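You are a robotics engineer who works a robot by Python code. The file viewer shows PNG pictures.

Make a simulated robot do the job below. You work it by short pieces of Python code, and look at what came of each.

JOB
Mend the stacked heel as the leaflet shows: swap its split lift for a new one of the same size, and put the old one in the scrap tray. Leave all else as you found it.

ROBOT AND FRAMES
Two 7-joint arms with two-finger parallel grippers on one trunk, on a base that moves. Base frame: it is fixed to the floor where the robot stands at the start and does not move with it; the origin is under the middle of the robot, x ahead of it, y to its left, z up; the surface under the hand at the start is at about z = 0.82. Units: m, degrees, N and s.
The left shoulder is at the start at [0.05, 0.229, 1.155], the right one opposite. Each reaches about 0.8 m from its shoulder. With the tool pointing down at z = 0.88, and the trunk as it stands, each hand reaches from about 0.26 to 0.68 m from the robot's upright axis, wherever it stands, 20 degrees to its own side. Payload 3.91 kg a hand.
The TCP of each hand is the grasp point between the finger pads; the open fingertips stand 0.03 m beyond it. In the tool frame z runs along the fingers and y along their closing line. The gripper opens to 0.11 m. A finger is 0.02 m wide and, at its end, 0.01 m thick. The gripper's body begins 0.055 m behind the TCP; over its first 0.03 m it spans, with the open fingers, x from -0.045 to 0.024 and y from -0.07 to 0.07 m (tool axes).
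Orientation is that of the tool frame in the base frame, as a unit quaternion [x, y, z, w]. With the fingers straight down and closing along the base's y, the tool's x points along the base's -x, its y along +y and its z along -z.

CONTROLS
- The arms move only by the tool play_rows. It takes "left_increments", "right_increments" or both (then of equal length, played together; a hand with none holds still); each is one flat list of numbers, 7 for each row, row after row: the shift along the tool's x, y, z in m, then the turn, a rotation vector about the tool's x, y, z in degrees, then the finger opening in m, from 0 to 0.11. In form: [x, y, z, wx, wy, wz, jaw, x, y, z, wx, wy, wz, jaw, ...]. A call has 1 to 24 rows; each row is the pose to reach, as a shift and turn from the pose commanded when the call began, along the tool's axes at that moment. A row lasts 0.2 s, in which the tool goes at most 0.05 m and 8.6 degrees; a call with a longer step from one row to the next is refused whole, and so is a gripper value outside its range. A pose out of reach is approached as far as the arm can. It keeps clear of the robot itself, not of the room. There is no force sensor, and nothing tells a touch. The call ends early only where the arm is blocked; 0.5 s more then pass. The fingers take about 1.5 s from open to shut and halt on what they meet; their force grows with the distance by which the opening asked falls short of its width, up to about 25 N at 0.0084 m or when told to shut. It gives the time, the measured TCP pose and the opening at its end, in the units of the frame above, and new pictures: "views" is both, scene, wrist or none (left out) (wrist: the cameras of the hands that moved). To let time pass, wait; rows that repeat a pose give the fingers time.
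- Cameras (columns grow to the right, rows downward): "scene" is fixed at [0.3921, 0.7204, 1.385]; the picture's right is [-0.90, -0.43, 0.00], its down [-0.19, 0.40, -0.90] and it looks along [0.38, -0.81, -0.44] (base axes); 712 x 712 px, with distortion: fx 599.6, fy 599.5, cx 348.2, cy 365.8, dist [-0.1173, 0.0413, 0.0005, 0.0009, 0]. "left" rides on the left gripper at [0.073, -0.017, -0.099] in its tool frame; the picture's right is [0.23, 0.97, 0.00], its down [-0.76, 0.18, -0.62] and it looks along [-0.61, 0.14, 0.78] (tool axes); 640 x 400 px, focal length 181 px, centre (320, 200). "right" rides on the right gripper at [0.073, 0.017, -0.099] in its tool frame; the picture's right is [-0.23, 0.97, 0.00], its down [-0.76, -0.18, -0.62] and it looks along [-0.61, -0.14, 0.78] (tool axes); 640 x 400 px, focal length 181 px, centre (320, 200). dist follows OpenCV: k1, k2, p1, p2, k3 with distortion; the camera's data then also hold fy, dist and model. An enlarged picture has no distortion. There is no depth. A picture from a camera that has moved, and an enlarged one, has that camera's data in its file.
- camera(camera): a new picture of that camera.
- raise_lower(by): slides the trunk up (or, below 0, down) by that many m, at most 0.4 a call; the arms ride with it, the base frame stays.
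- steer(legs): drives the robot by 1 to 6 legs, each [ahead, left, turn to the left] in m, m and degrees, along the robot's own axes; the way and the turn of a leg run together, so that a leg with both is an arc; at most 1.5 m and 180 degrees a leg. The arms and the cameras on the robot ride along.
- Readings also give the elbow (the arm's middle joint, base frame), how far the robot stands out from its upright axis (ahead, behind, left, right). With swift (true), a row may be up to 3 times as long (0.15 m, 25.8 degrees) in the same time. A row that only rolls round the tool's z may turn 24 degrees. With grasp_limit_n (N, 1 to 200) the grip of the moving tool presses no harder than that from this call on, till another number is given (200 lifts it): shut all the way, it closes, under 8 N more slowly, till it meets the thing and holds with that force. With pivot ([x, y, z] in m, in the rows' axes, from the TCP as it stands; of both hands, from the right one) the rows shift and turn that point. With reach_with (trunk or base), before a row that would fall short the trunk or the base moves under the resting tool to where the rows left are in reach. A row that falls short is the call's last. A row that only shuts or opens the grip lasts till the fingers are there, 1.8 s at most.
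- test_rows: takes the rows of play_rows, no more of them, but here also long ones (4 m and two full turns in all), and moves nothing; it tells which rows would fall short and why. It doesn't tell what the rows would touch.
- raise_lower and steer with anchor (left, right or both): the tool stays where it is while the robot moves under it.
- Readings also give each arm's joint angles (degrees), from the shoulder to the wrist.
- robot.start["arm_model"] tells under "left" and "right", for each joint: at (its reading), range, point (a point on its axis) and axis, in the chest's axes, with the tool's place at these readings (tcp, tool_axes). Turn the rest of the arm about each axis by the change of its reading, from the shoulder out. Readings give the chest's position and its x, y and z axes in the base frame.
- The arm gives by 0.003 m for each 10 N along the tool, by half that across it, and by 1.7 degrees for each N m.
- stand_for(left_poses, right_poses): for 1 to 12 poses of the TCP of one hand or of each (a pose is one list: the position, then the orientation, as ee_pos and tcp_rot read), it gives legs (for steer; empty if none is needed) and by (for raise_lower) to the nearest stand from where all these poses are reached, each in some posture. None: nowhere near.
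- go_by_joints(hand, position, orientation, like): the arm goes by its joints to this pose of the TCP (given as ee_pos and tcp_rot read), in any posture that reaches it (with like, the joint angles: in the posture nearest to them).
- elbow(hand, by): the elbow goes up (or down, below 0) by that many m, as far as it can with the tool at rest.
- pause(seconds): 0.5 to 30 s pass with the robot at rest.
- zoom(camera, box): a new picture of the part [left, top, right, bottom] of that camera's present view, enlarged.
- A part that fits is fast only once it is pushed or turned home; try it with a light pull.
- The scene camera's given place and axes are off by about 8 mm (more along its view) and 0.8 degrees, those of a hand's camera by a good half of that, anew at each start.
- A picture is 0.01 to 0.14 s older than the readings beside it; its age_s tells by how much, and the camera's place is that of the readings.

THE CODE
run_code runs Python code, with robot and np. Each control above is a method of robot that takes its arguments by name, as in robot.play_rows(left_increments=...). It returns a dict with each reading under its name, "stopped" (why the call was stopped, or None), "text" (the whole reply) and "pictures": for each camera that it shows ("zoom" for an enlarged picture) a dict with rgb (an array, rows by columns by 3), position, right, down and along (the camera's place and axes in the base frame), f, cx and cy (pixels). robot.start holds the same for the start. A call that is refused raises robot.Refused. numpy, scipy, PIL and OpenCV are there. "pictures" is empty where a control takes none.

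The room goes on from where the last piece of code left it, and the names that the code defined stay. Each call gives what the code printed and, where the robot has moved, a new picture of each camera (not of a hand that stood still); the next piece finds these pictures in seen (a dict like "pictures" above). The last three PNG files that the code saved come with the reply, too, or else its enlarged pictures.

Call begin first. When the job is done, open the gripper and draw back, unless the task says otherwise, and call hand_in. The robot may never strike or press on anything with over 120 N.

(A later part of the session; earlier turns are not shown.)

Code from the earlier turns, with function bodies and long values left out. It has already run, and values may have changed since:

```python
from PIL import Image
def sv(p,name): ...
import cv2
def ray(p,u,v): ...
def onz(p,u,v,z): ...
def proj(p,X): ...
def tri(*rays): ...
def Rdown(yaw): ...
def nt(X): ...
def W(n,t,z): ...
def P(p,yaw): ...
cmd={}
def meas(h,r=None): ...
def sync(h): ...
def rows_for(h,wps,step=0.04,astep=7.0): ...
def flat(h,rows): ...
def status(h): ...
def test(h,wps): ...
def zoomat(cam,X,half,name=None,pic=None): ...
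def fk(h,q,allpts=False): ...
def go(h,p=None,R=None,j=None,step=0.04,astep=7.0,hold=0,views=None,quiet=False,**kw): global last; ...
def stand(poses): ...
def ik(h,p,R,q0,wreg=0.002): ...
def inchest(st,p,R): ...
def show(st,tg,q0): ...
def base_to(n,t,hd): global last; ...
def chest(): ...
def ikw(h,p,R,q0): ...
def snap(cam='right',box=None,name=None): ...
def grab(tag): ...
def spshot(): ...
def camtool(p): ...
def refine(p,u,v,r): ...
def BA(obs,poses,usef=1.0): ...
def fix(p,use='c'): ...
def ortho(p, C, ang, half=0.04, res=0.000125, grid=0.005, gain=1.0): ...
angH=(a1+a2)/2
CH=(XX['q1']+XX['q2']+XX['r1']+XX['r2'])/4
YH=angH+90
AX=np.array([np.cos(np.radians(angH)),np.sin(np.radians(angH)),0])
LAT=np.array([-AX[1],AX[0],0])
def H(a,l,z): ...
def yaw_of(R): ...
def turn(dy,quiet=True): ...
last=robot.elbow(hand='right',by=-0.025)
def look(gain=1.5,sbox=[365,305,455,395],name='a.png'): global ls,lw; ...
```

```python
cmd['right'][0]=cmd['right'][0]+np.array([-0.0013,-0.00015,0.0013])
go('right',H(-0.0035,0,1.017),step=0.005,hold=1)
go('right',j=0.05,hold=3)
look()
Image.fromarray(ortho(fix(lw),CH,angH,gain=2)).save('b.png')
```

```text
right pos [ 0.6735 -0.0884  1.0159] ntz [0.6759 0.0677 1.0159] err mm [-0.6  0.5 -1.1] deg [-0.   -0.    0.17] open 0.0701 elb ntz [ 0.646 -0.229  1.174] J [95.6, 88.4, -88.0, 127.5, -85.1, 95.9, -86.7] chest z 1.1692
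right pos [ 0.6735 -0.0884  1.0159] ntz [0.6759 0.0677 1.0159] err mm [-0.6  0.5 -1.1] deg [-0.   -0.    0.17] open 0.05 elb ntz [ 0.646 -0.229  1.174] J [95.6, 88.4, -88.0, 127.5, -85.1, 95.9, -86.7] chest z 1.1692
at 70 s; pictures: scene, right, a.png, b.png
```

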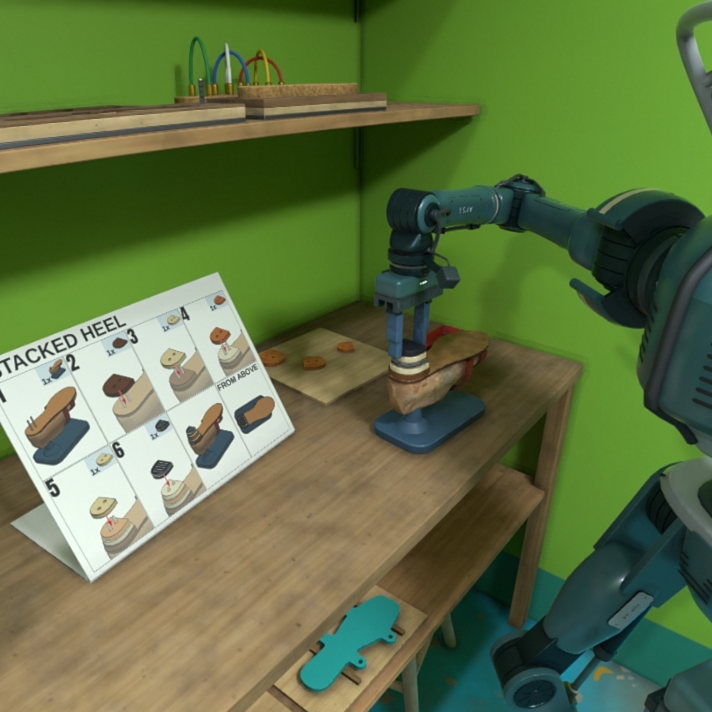

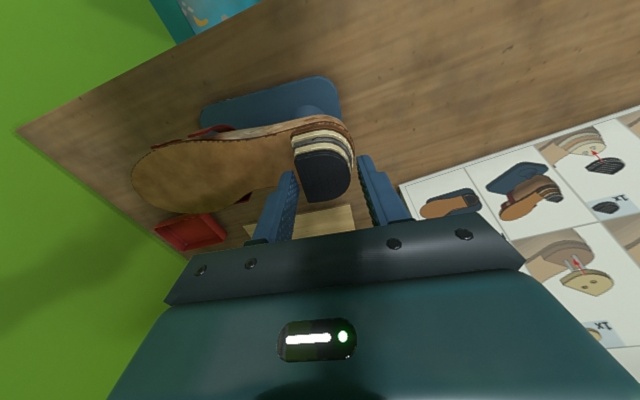

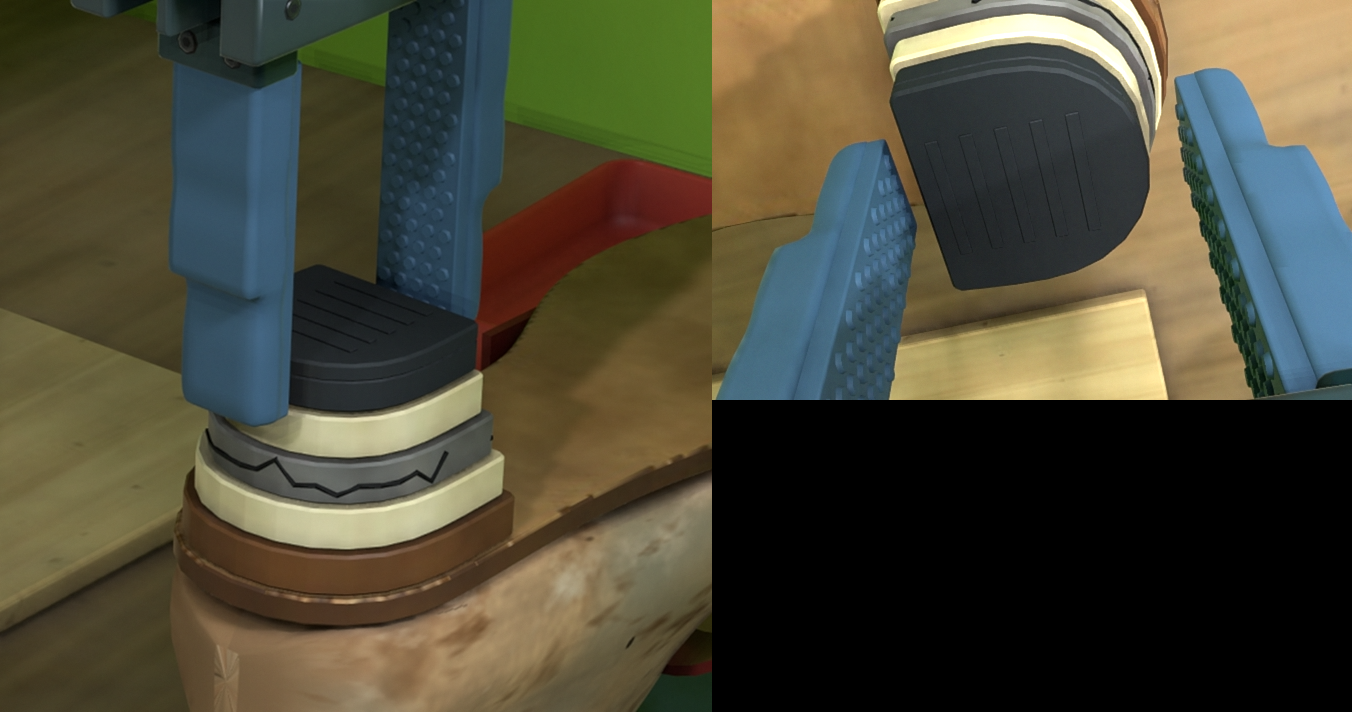

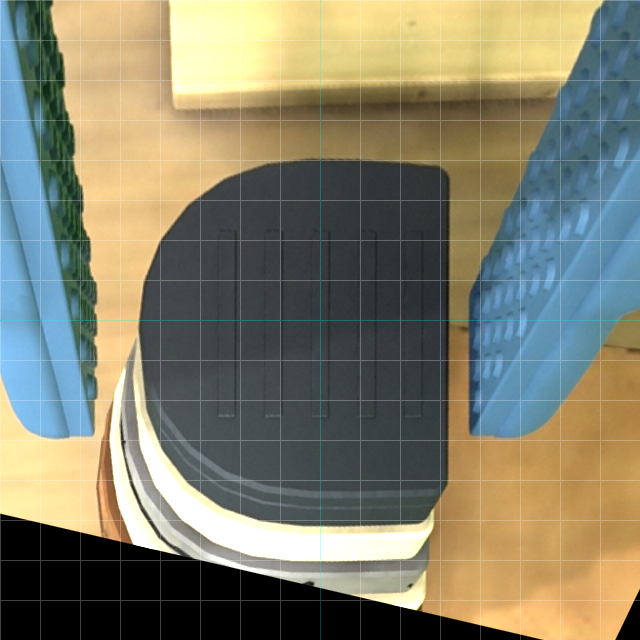

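```python
go('right',H(-0.0032,0,1.0185),hold=1)
go('right',j=0.0,hold=2,grasp_limit_n=25)
look()
```

```text
right pos [ 0.6745 -0.0901  1.0161] ntz [0.6773 0.0663 1.0161] err mm [ 0.5 -0.9 -2.4] deg [-0.   -0.    0.17] open 0.05 elb ntz [ 0.646 -0.229  1.174] J [95.7, 88.4, -87.9, 127.4, -85.0, 96.1, -86.7] chest z 1.1692
right pos [ 0.675  -0.0894  1.0189] ntz [0.6776 0.0671 1.0189] err mm [ 1.  -0.2  0.4] deg [-0.08  0.24  0.17] open 0.0395 elb ntz [ 0.646 -0.229  1.174] J [95.7, 88.3, -87.8, 127.3, -84.8, 96.4, -86.7] chest z 1.1692
at 71 s; pictures: scene, right, a.png
```

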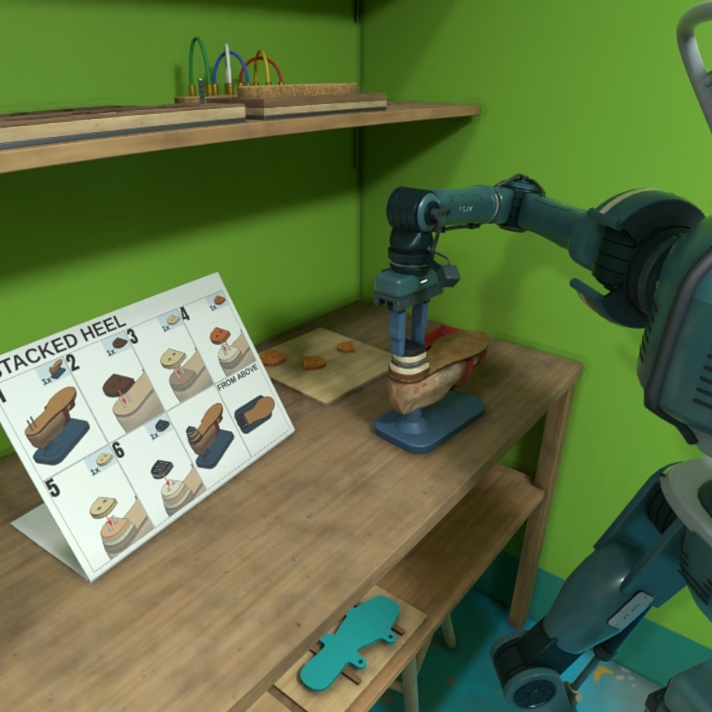

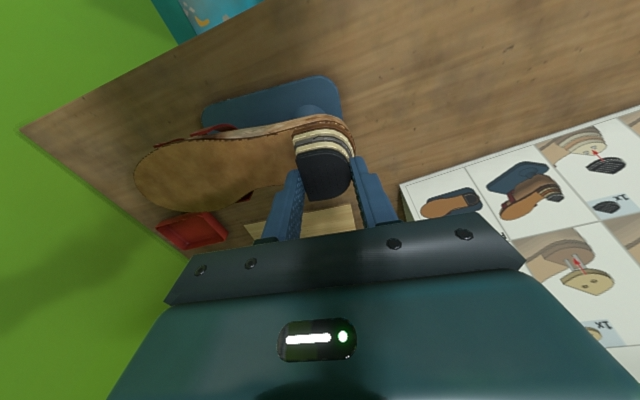

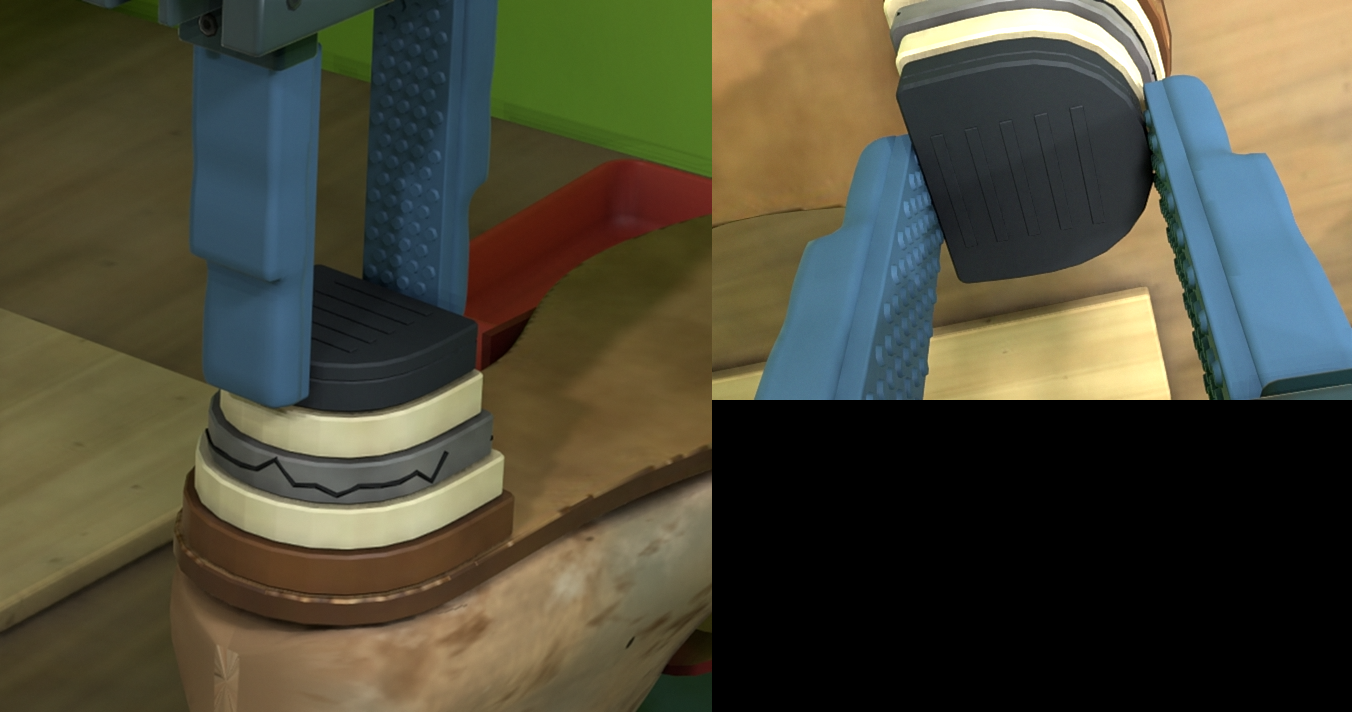

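```python
ref={'black':dict(w=lw,s=ls,p=cmd['right'][0].copy())}
def dz(d,step=0.001,hold=1,**k): go('right',cmd['right'][0]+[0,0,d],step=step,hold=hold,**k)
dz(0.004)
look()
```

```text
right pos [ 0.6748 -0.089   1.0221] ntz [0.6773 0.0674 1.0221] err mm [ 0.8  0.2 -0.4] deg [0.04 0.23 0.17] open 0.0395 elb ntz [ 0.647 -0.229  1.173] J [96.1, 88.2, -87.2, 127.1, -84.4, 96.9, -86.8] chest z 1.1693
at 73 s; pictures: scene, right, a.png
```

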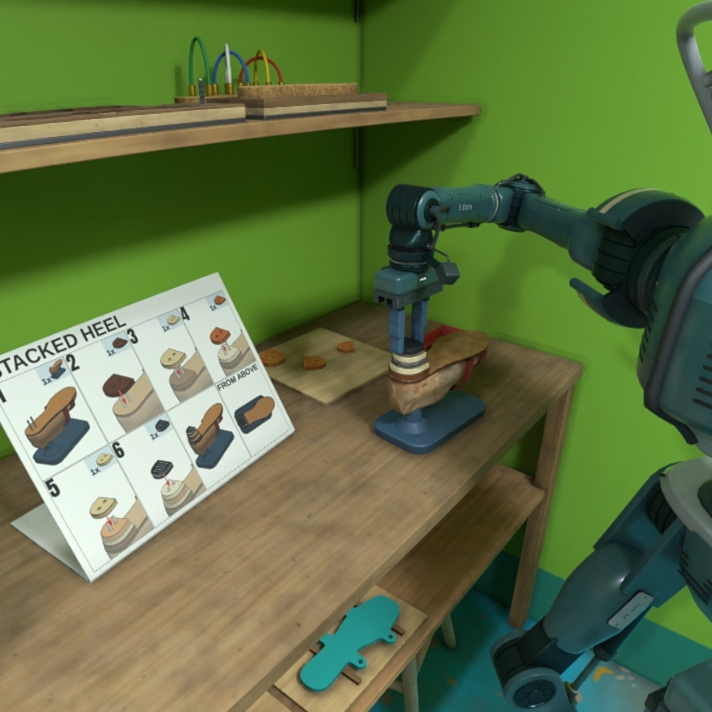

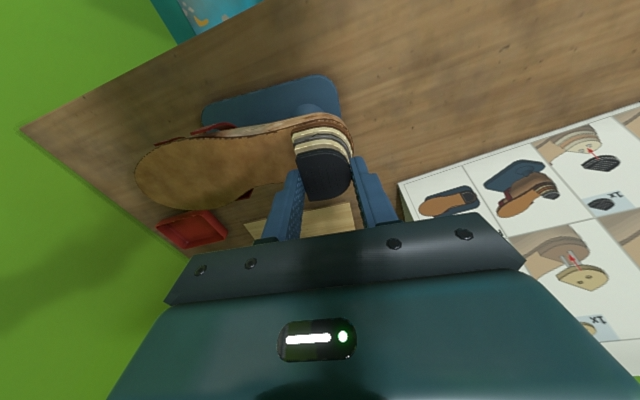

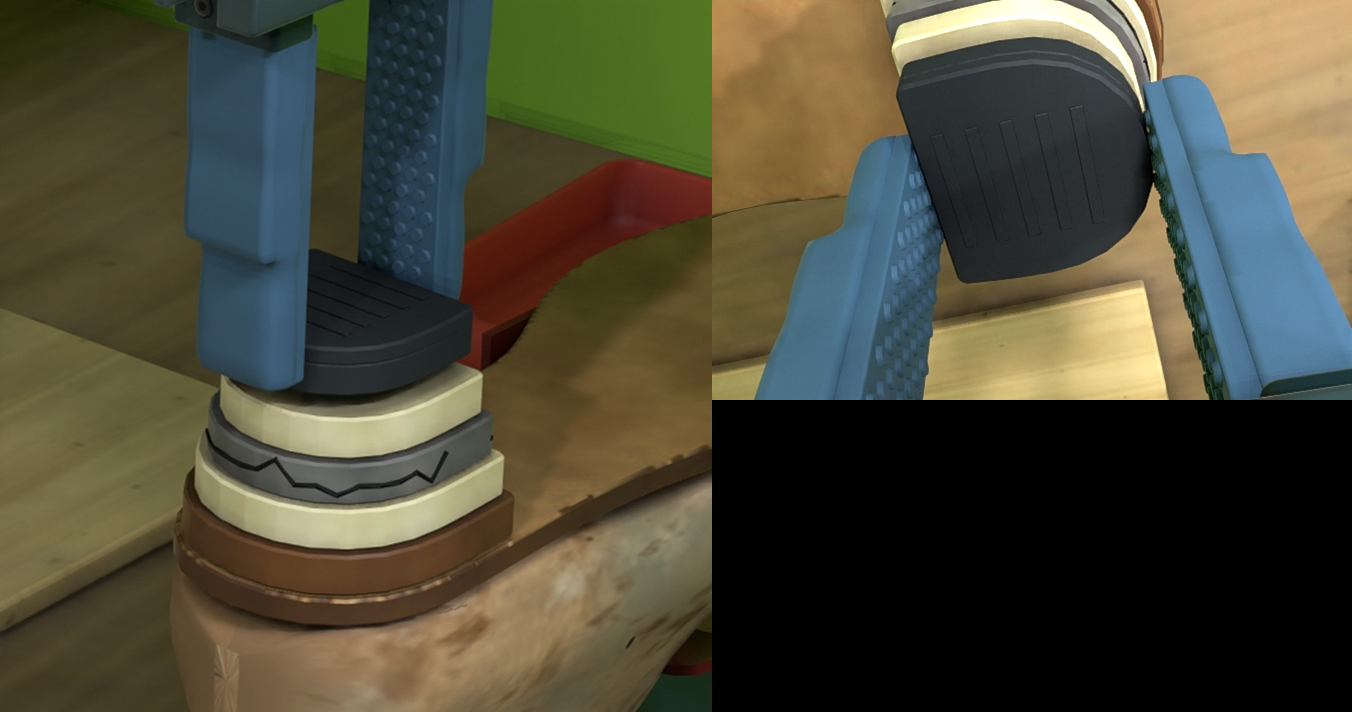

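```python
dz(0.008,step=0.002,quiet=True)
dz(0.02,step=0.007)
look(name='b.png');ref['black']['up']=lw
go('right',W(0.76,0.04,1.05),step=0.03,quiet=True)
go('right',W(0.85,0.01,1.0),step=0.03,quiet=True)
go('right',W(0.885,0.01,0.90),step=0.03,quiet=True)
go('right',W(0.885,0.01,0.867),step=0.01,hold=1)
look(sbox=[285,340,375,430])
pins_s=snap('scene',[385,330,435,380],'c.png')
```

```text
right pos [ 0.6748 -0.0901  1.0502] ntz [0.6775 0.0664 1.0502] err mm [ 0.8 -0.9 -0.3] deg [-0.08  0.24  0.17] open 0.0395 elb ntz [ 0.649 -0.225  1.18 ] J [98.5, 87.2, -83.9, 126.0, -80.8, 101.6, -86.3] chest z 1.1692
right pos [ 0.8645 -0.1919  0.8664] ntz [0.8855 0.0106 0.8664] err mm [ 0.6  0.5 -0.6] deg [-0.06  0.36  0.17] open 0.0395 elb ntz [ 0.674 -0.183  1.145] J [74.3, 77.6, -91.8, 75.6, -88.9, 72.7, -128.3] chest z 1.1692
at 79 s; pictures: scene, right, b.png, a.png, c.png
```

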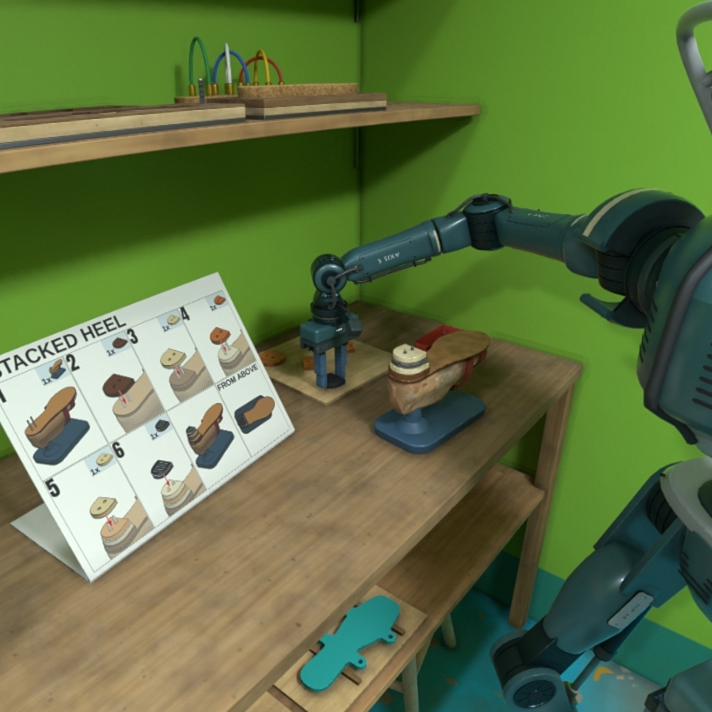

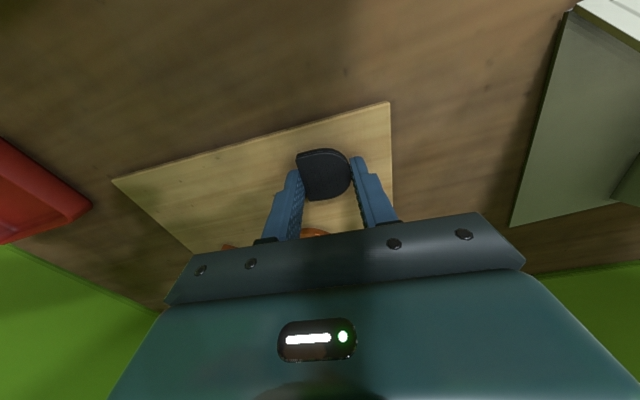

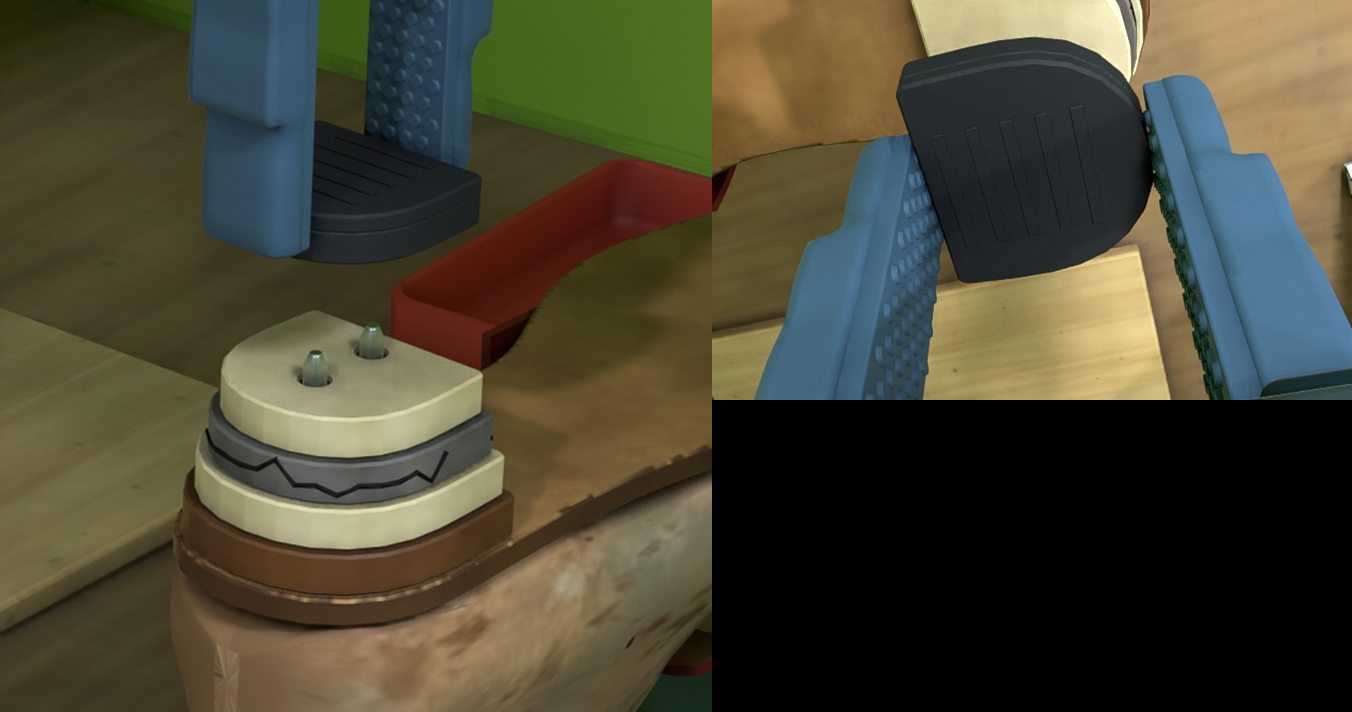

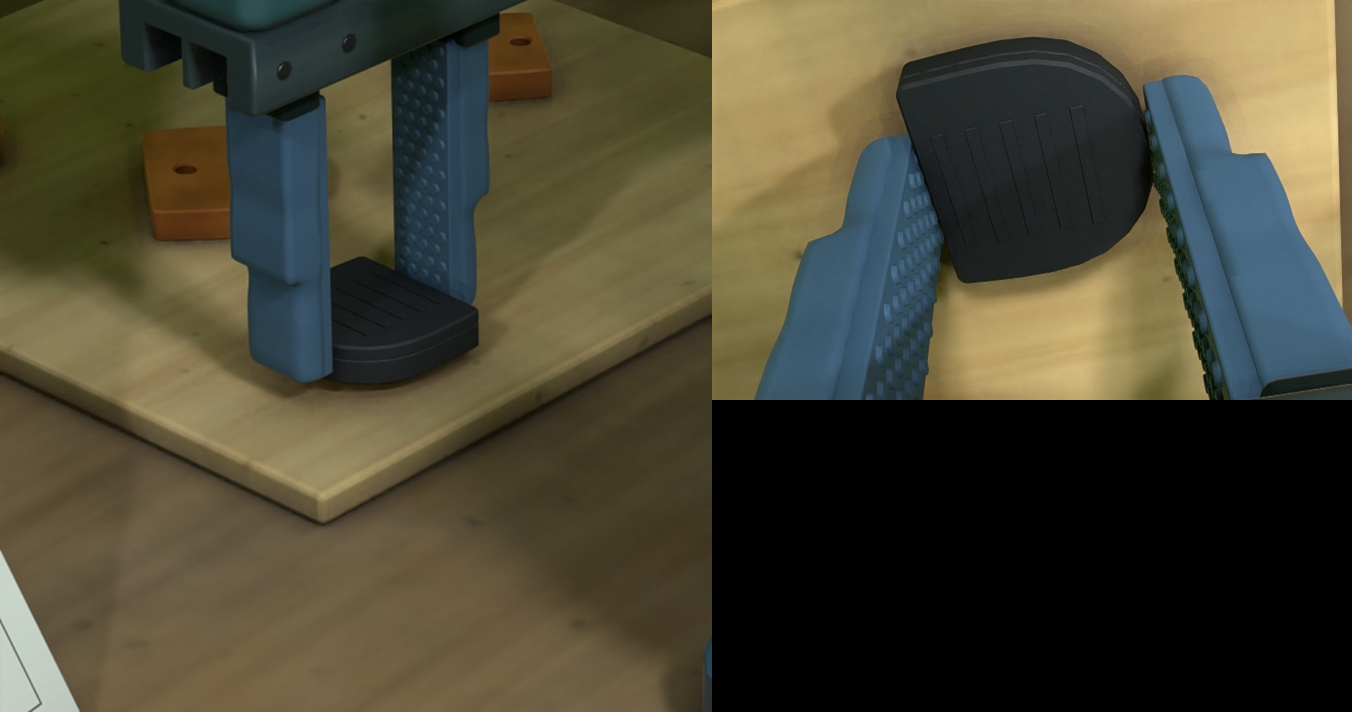

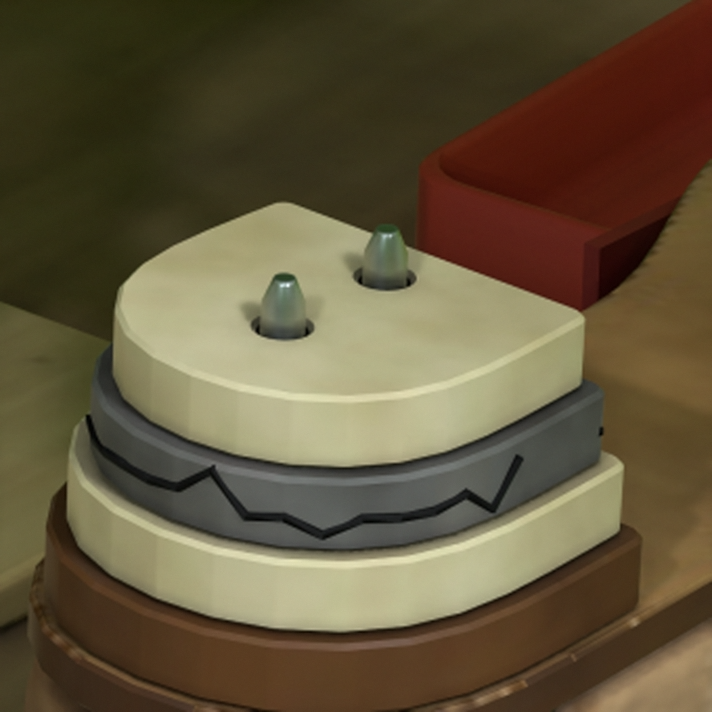

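```python
def track(a,b,box):
    x0,y0,x1,y1=box;g=lambda p:cv2.cvtColor(p['rgb'],cv2.COLOR_RGB2GRAY).astype(np.float32)
    A,B=g(a),g(b);r=cv2.matchTemplate(B,A[y0:y1,x0:x1],cv2.TM_CCOEFF_NORMED);_,m,_,(x,y)=cv2.minMaxLoc(r)
    def sub(l,c,r_): return 0.5*(l-r_)/(l-2*c+r_)
    dx=sub(*r[y,x-1:x+2]) if 0<x<r.shape[1]-1 else 0;dy=sub(*r[y-1:y+2,x]) if 0<y<r.shape[0]-1 else 0
    return round(float(x+dx-x0),1),round(float(y+dy-y0),1),round(m,2)
s0=ls
for i in range(4):
    dz(-0.0015,step=0.0015,hold=1,quiet=True)
    s=snap('scene',[285,340,375,430]);print(round(cmd['right'][0][2],4),last['right_ee_pos'],track(s0,s,(335,260,490,370)),track(s0,s,(240,60,340,300)))
look(sbox=[285,340,375,430])
```

```text
0.8655 [0.8642, -0.1922, 0.8658] (0.4, 5.6, 0.99) (0.7, 6.0, 0.99)
0.864 [0.864, -0.1915, 0.8641] (0.2, 10.1, 0.98) (0.7, 10.9, 0.98)
0.8625 [0.8658, -0.1925, 0.8623] (0.2, 12.0, 0.97) (0.9, 13.2, 0.98)
0.861 [0.8658, -0.1925, 0.8622] (0.1, 12.1, 0.97) (0.8, 13.4, 0.98)
at 82 s; pictures: scene, right, a.png
```

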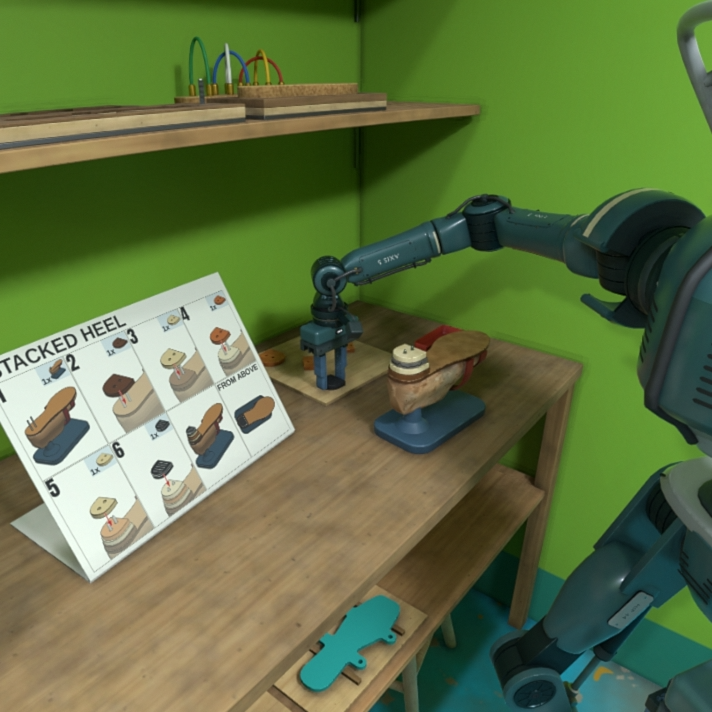

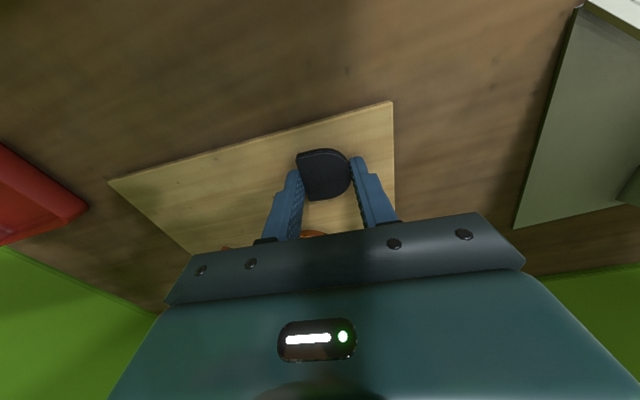

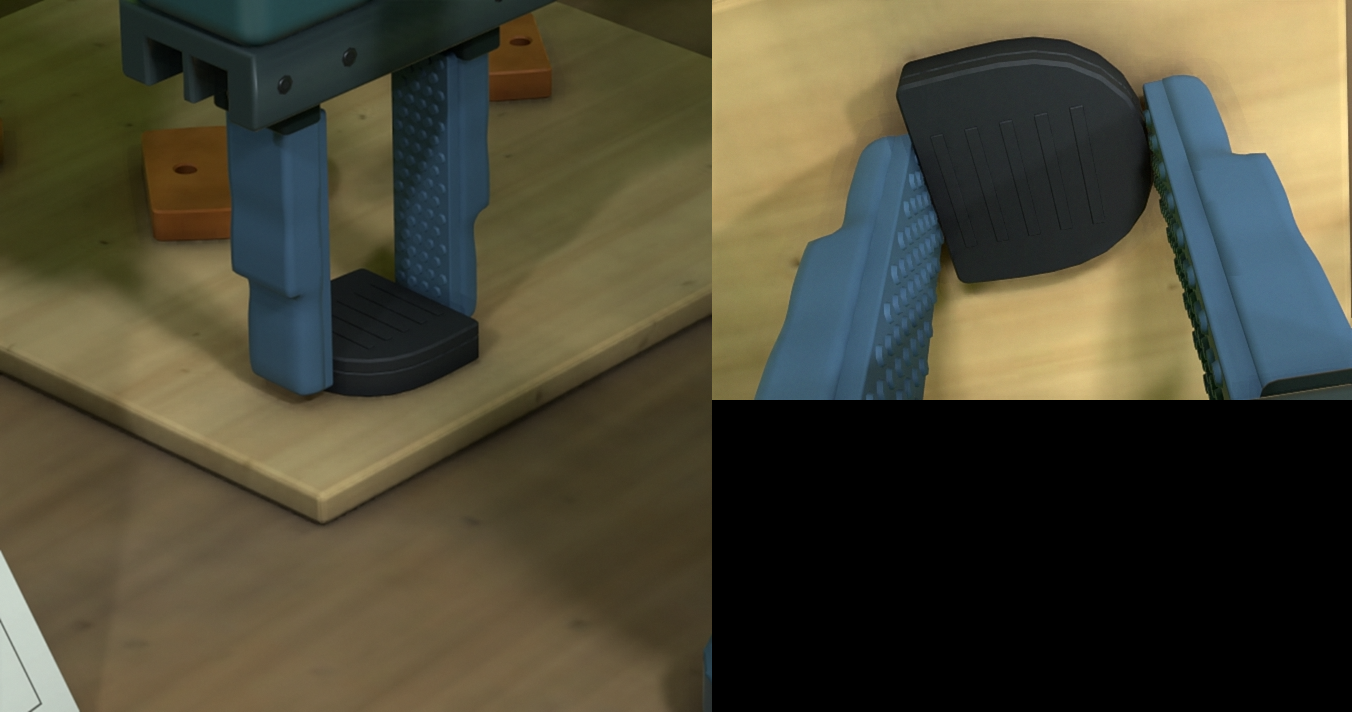

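```python
go('right',W(0.885,0.01,0.863),hold=1,quiet=True)
go('right',j=0.06,hold=1,quiet=True)
ref['black']['park']=cmd['right'][0].copy();ref['black']['parkw']=snap(box=[255,140,395,227])
dz(0.03,step=0.01,quiet=True)
def to_heel(j=None,a=-0.003,l=0.0):
    go('right',W(0.85,0.01,1.0),step=0.04,quiet=True,j=j)
    go('right',W(0.77,0.035,1.05),step=0.03,quiet=True)
    go('right',H(a,l,1.05),step=0.03,hold=1)
to_heel()
pw=snap(box=[270,120,390,195],name='c.png')
go('right',H(-0.003,0,1.0095),step=0.008,hold=1)
go('right',j=0.052,hold=1,quiet=True)
look()
Image.fromarray(np.hstack([ortho(fix(lw),H(0,0,0.986),angH,gain=1),ortho(fix(pw),H(0,0,0.986),angH,gain=1)])).save('b.png')
```

```text
right pos [ 0.6734 -0.0909  1.0498] ntz [0.6764 0.0653 1.0498] err mm [-0.6 -1.5 -0.2] deg [-0.08  0.24  0.17] open 0.0602 elb ntz [ 0.646 -0.226  1.172] J [87.7, 87.4, -73.1, 126.3, -81.2, 102.0, -86.2] chest z 1.1692
right pos [ 0.6755 -0.0899  1.0103] ntz [0.6782 0.0667 1.0103] err mm [ 1.5 -0.5  0.8] deg [-0.06  0.36  0.17] open 0.0602 elb ntz [ 0.647 -0.232  1.168] J [82.8, 88.5, -76.4, 127.4, -86.1, 95.3, -87.0] chest z 1.1692
at 90 s; pictures: scene, right, c.png, a.png, b.png
```

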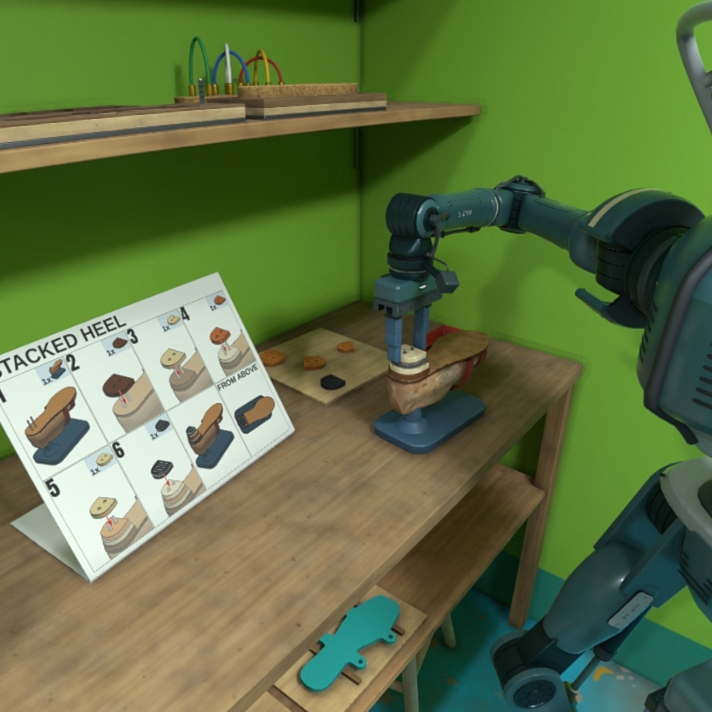

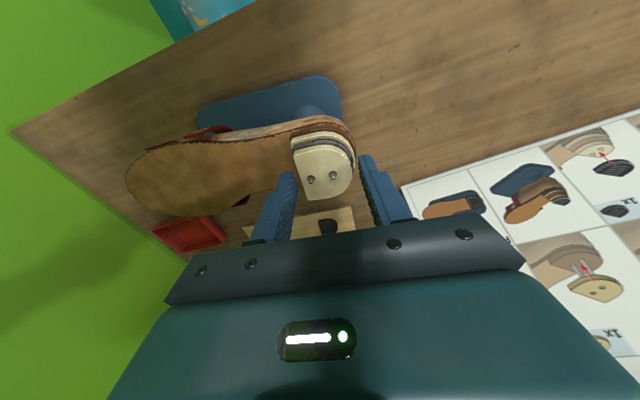

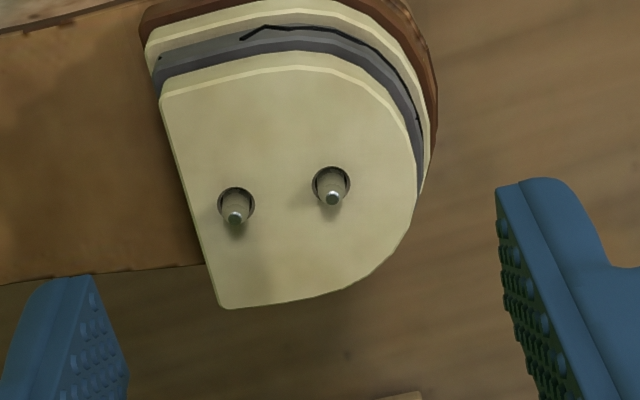

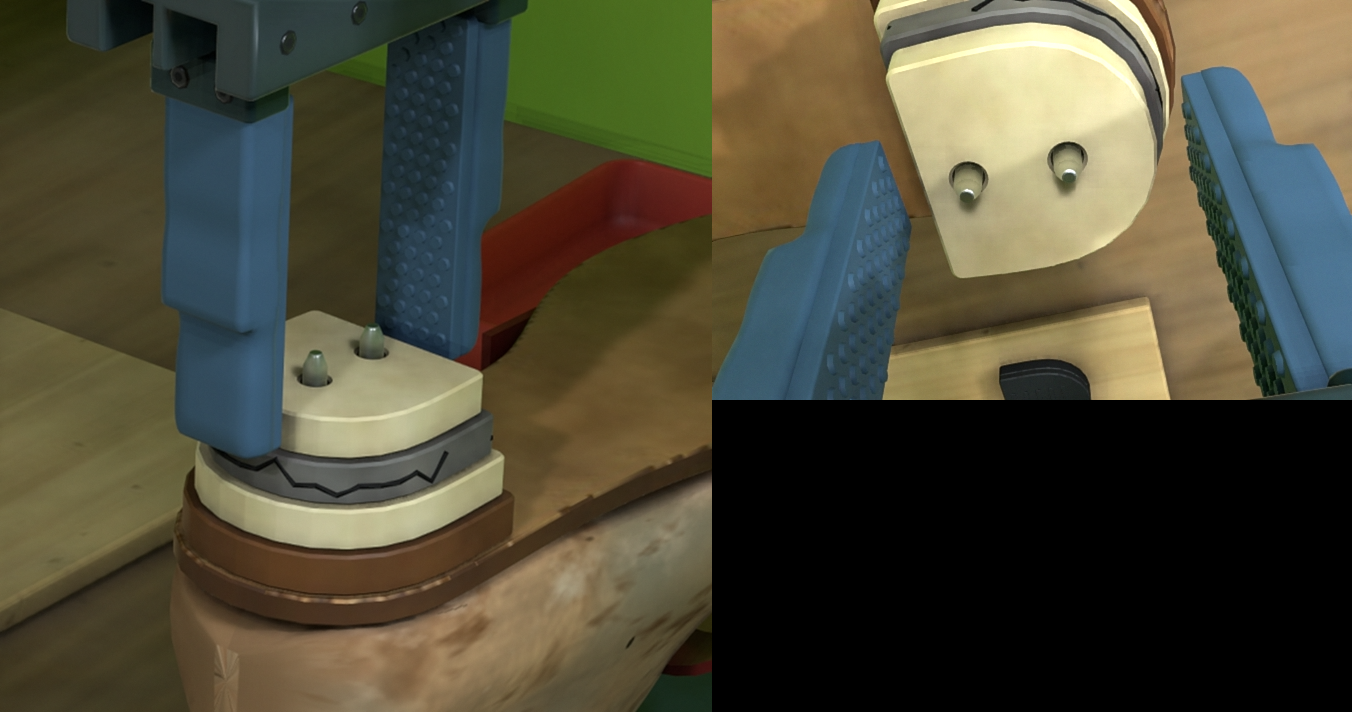

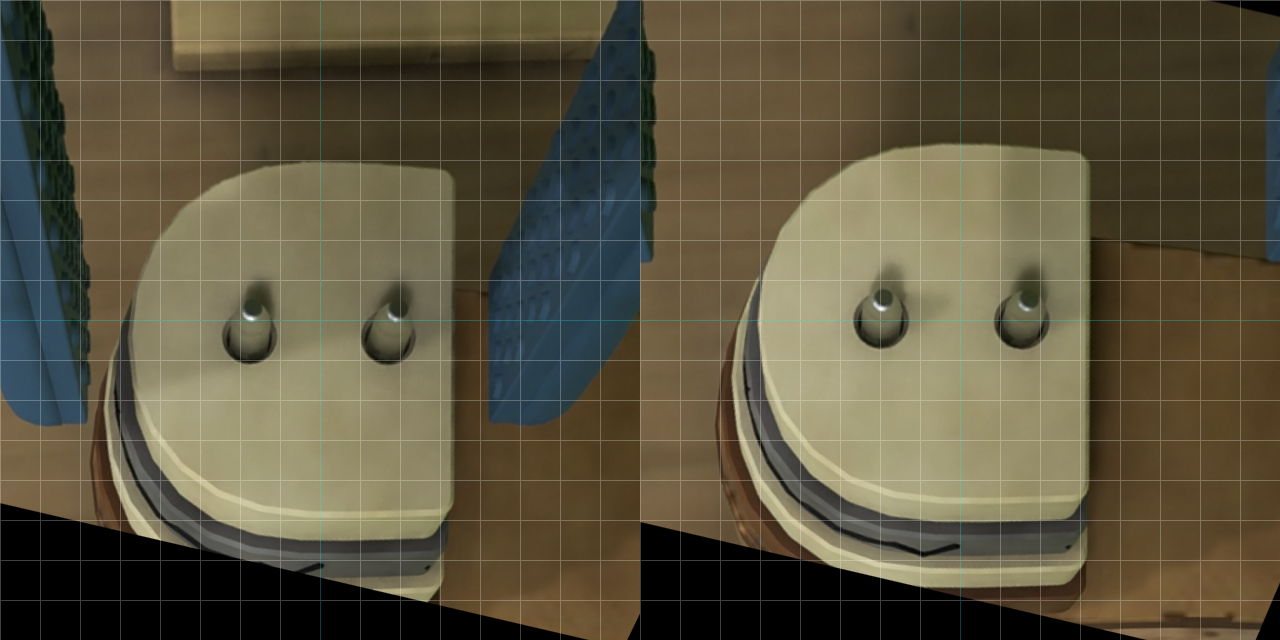

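```python
go('right',H(-0.003,-0.0005,1.008),hold=1,quiet=True)
go('right',j=0.0,hold=2)
look(name='b.png');ref['cream']=dict(w=lw,s=ls,p=cmd['right'][0].copy())
dz(0.005)
look()
```

```text
right pos [ 0.6752 -0.0907  1.0083] ntz [0.6781 0.0659 1.0083] err mm [ 1.7 -1.5  0.3] deg [-0.06  0.36  0.17] open 0.0409 elb ntz [ 0.647 -0.232  1.168] J [82.6, 88.5, -76.5, 127.4, -86.3, 95.1, -87.0] chest z 1.1692
right pos [ 0.6739 -0.0898  1.0125] ntz [0.6766 0.0665 1.0125] err mm [ 0.4 -0.6 -0.5] deg [-0.06  0.36  0.17] open 0.0409 elb ntz [ 0.647 -0.229  1.17 ] J [83.0, 88.4, -76.0, 127.4, -85.7, 95.8, -86.9] chest z 1.1692
at 93 s; pictures: scene, right, b.png, a.png
```

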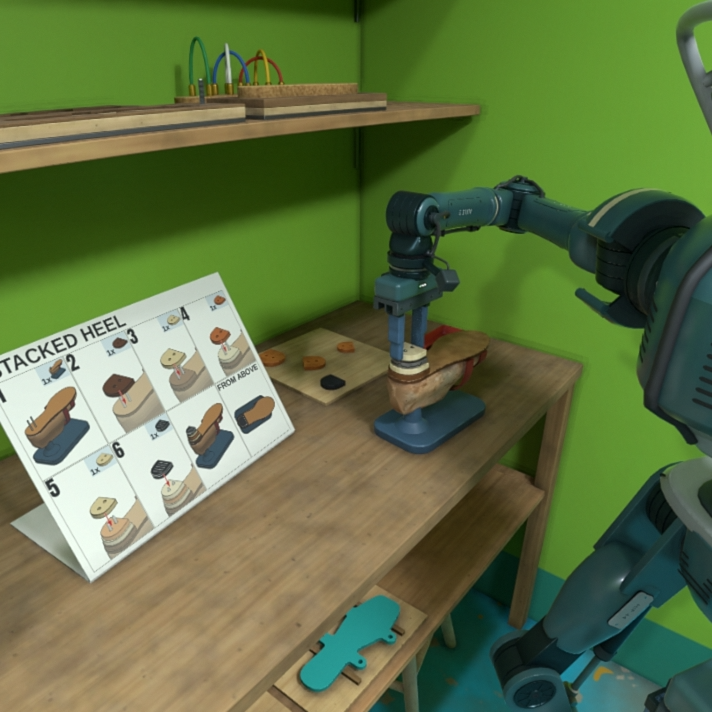

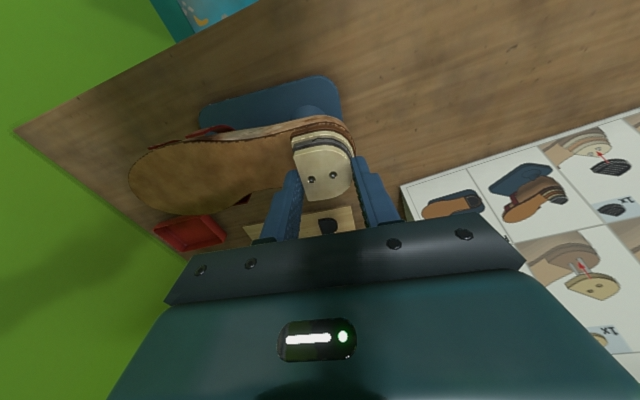

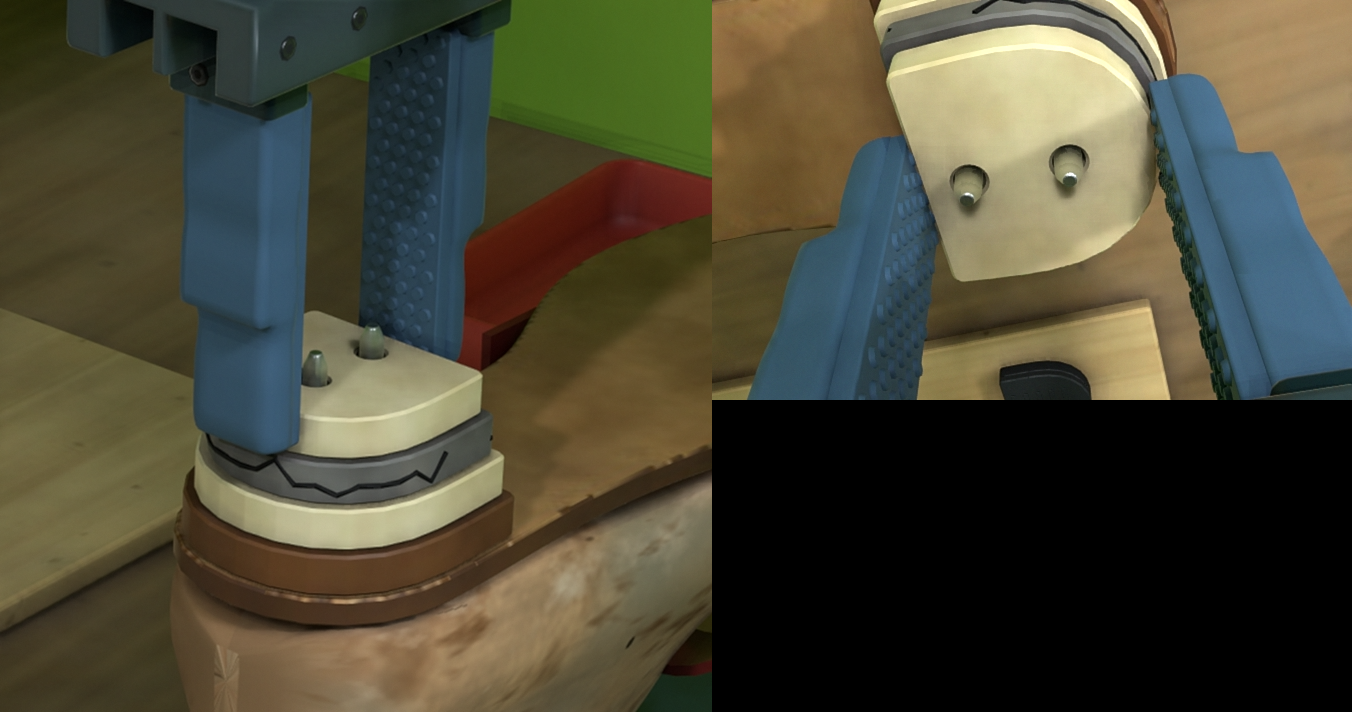

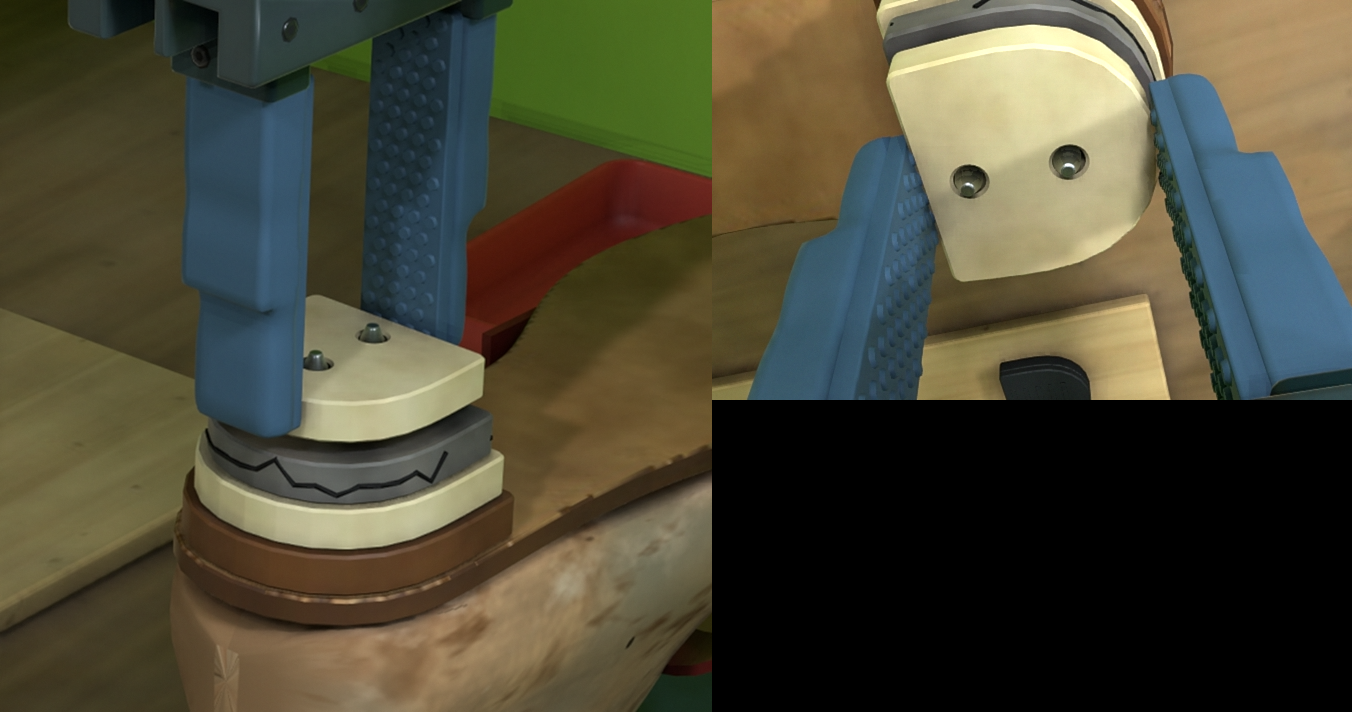

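```python
dz(0.008,step=0.002,quiet=True);look(name='c.png');ref['cream']['13']=(lw,ls)
dz(0.006,step=0.002,quiet=True);look(name='b.png');ref['cream']['19']=(lw,ls)
dz(0.02,step=0.007,quiet=True)
def from_heel(n,t,z):
    p=cmd['right'][0].copy();p[2]=1.05;go('right',p,step=0.01,quiet=True)
    go('right',W(0.77,0.035,1.05),step=0.03,quiet=True)
    go('right',W(0.85,0.0,1.0),step=0.03,quiet=True)
    go('right',W(n,t,z+0.04),step=0.03,quiet=True)
    go('right',W(n,t,z),step=0.01,hold=1)
from_heel(0.885,-0.095,0.867)
look(sbox=[315,320,405,410])
```

```text
right pos [ 0.842  -0.2939  0.8651] ntz [ 0.8869 -0.0939  0.8651] err mm [ 2.1  0.7 -1.9] deg [ 0.11 -0.02  0.17] open 0.0409 elb ntz [ 0.642 -0.237  1.162] J [63.0, 89.4, -84.6, 75.9, -84.6, 69.0, -140.6] chest z 1.1692
at 102 s; pictures: scene, right, c.png, b.png, a.png
```

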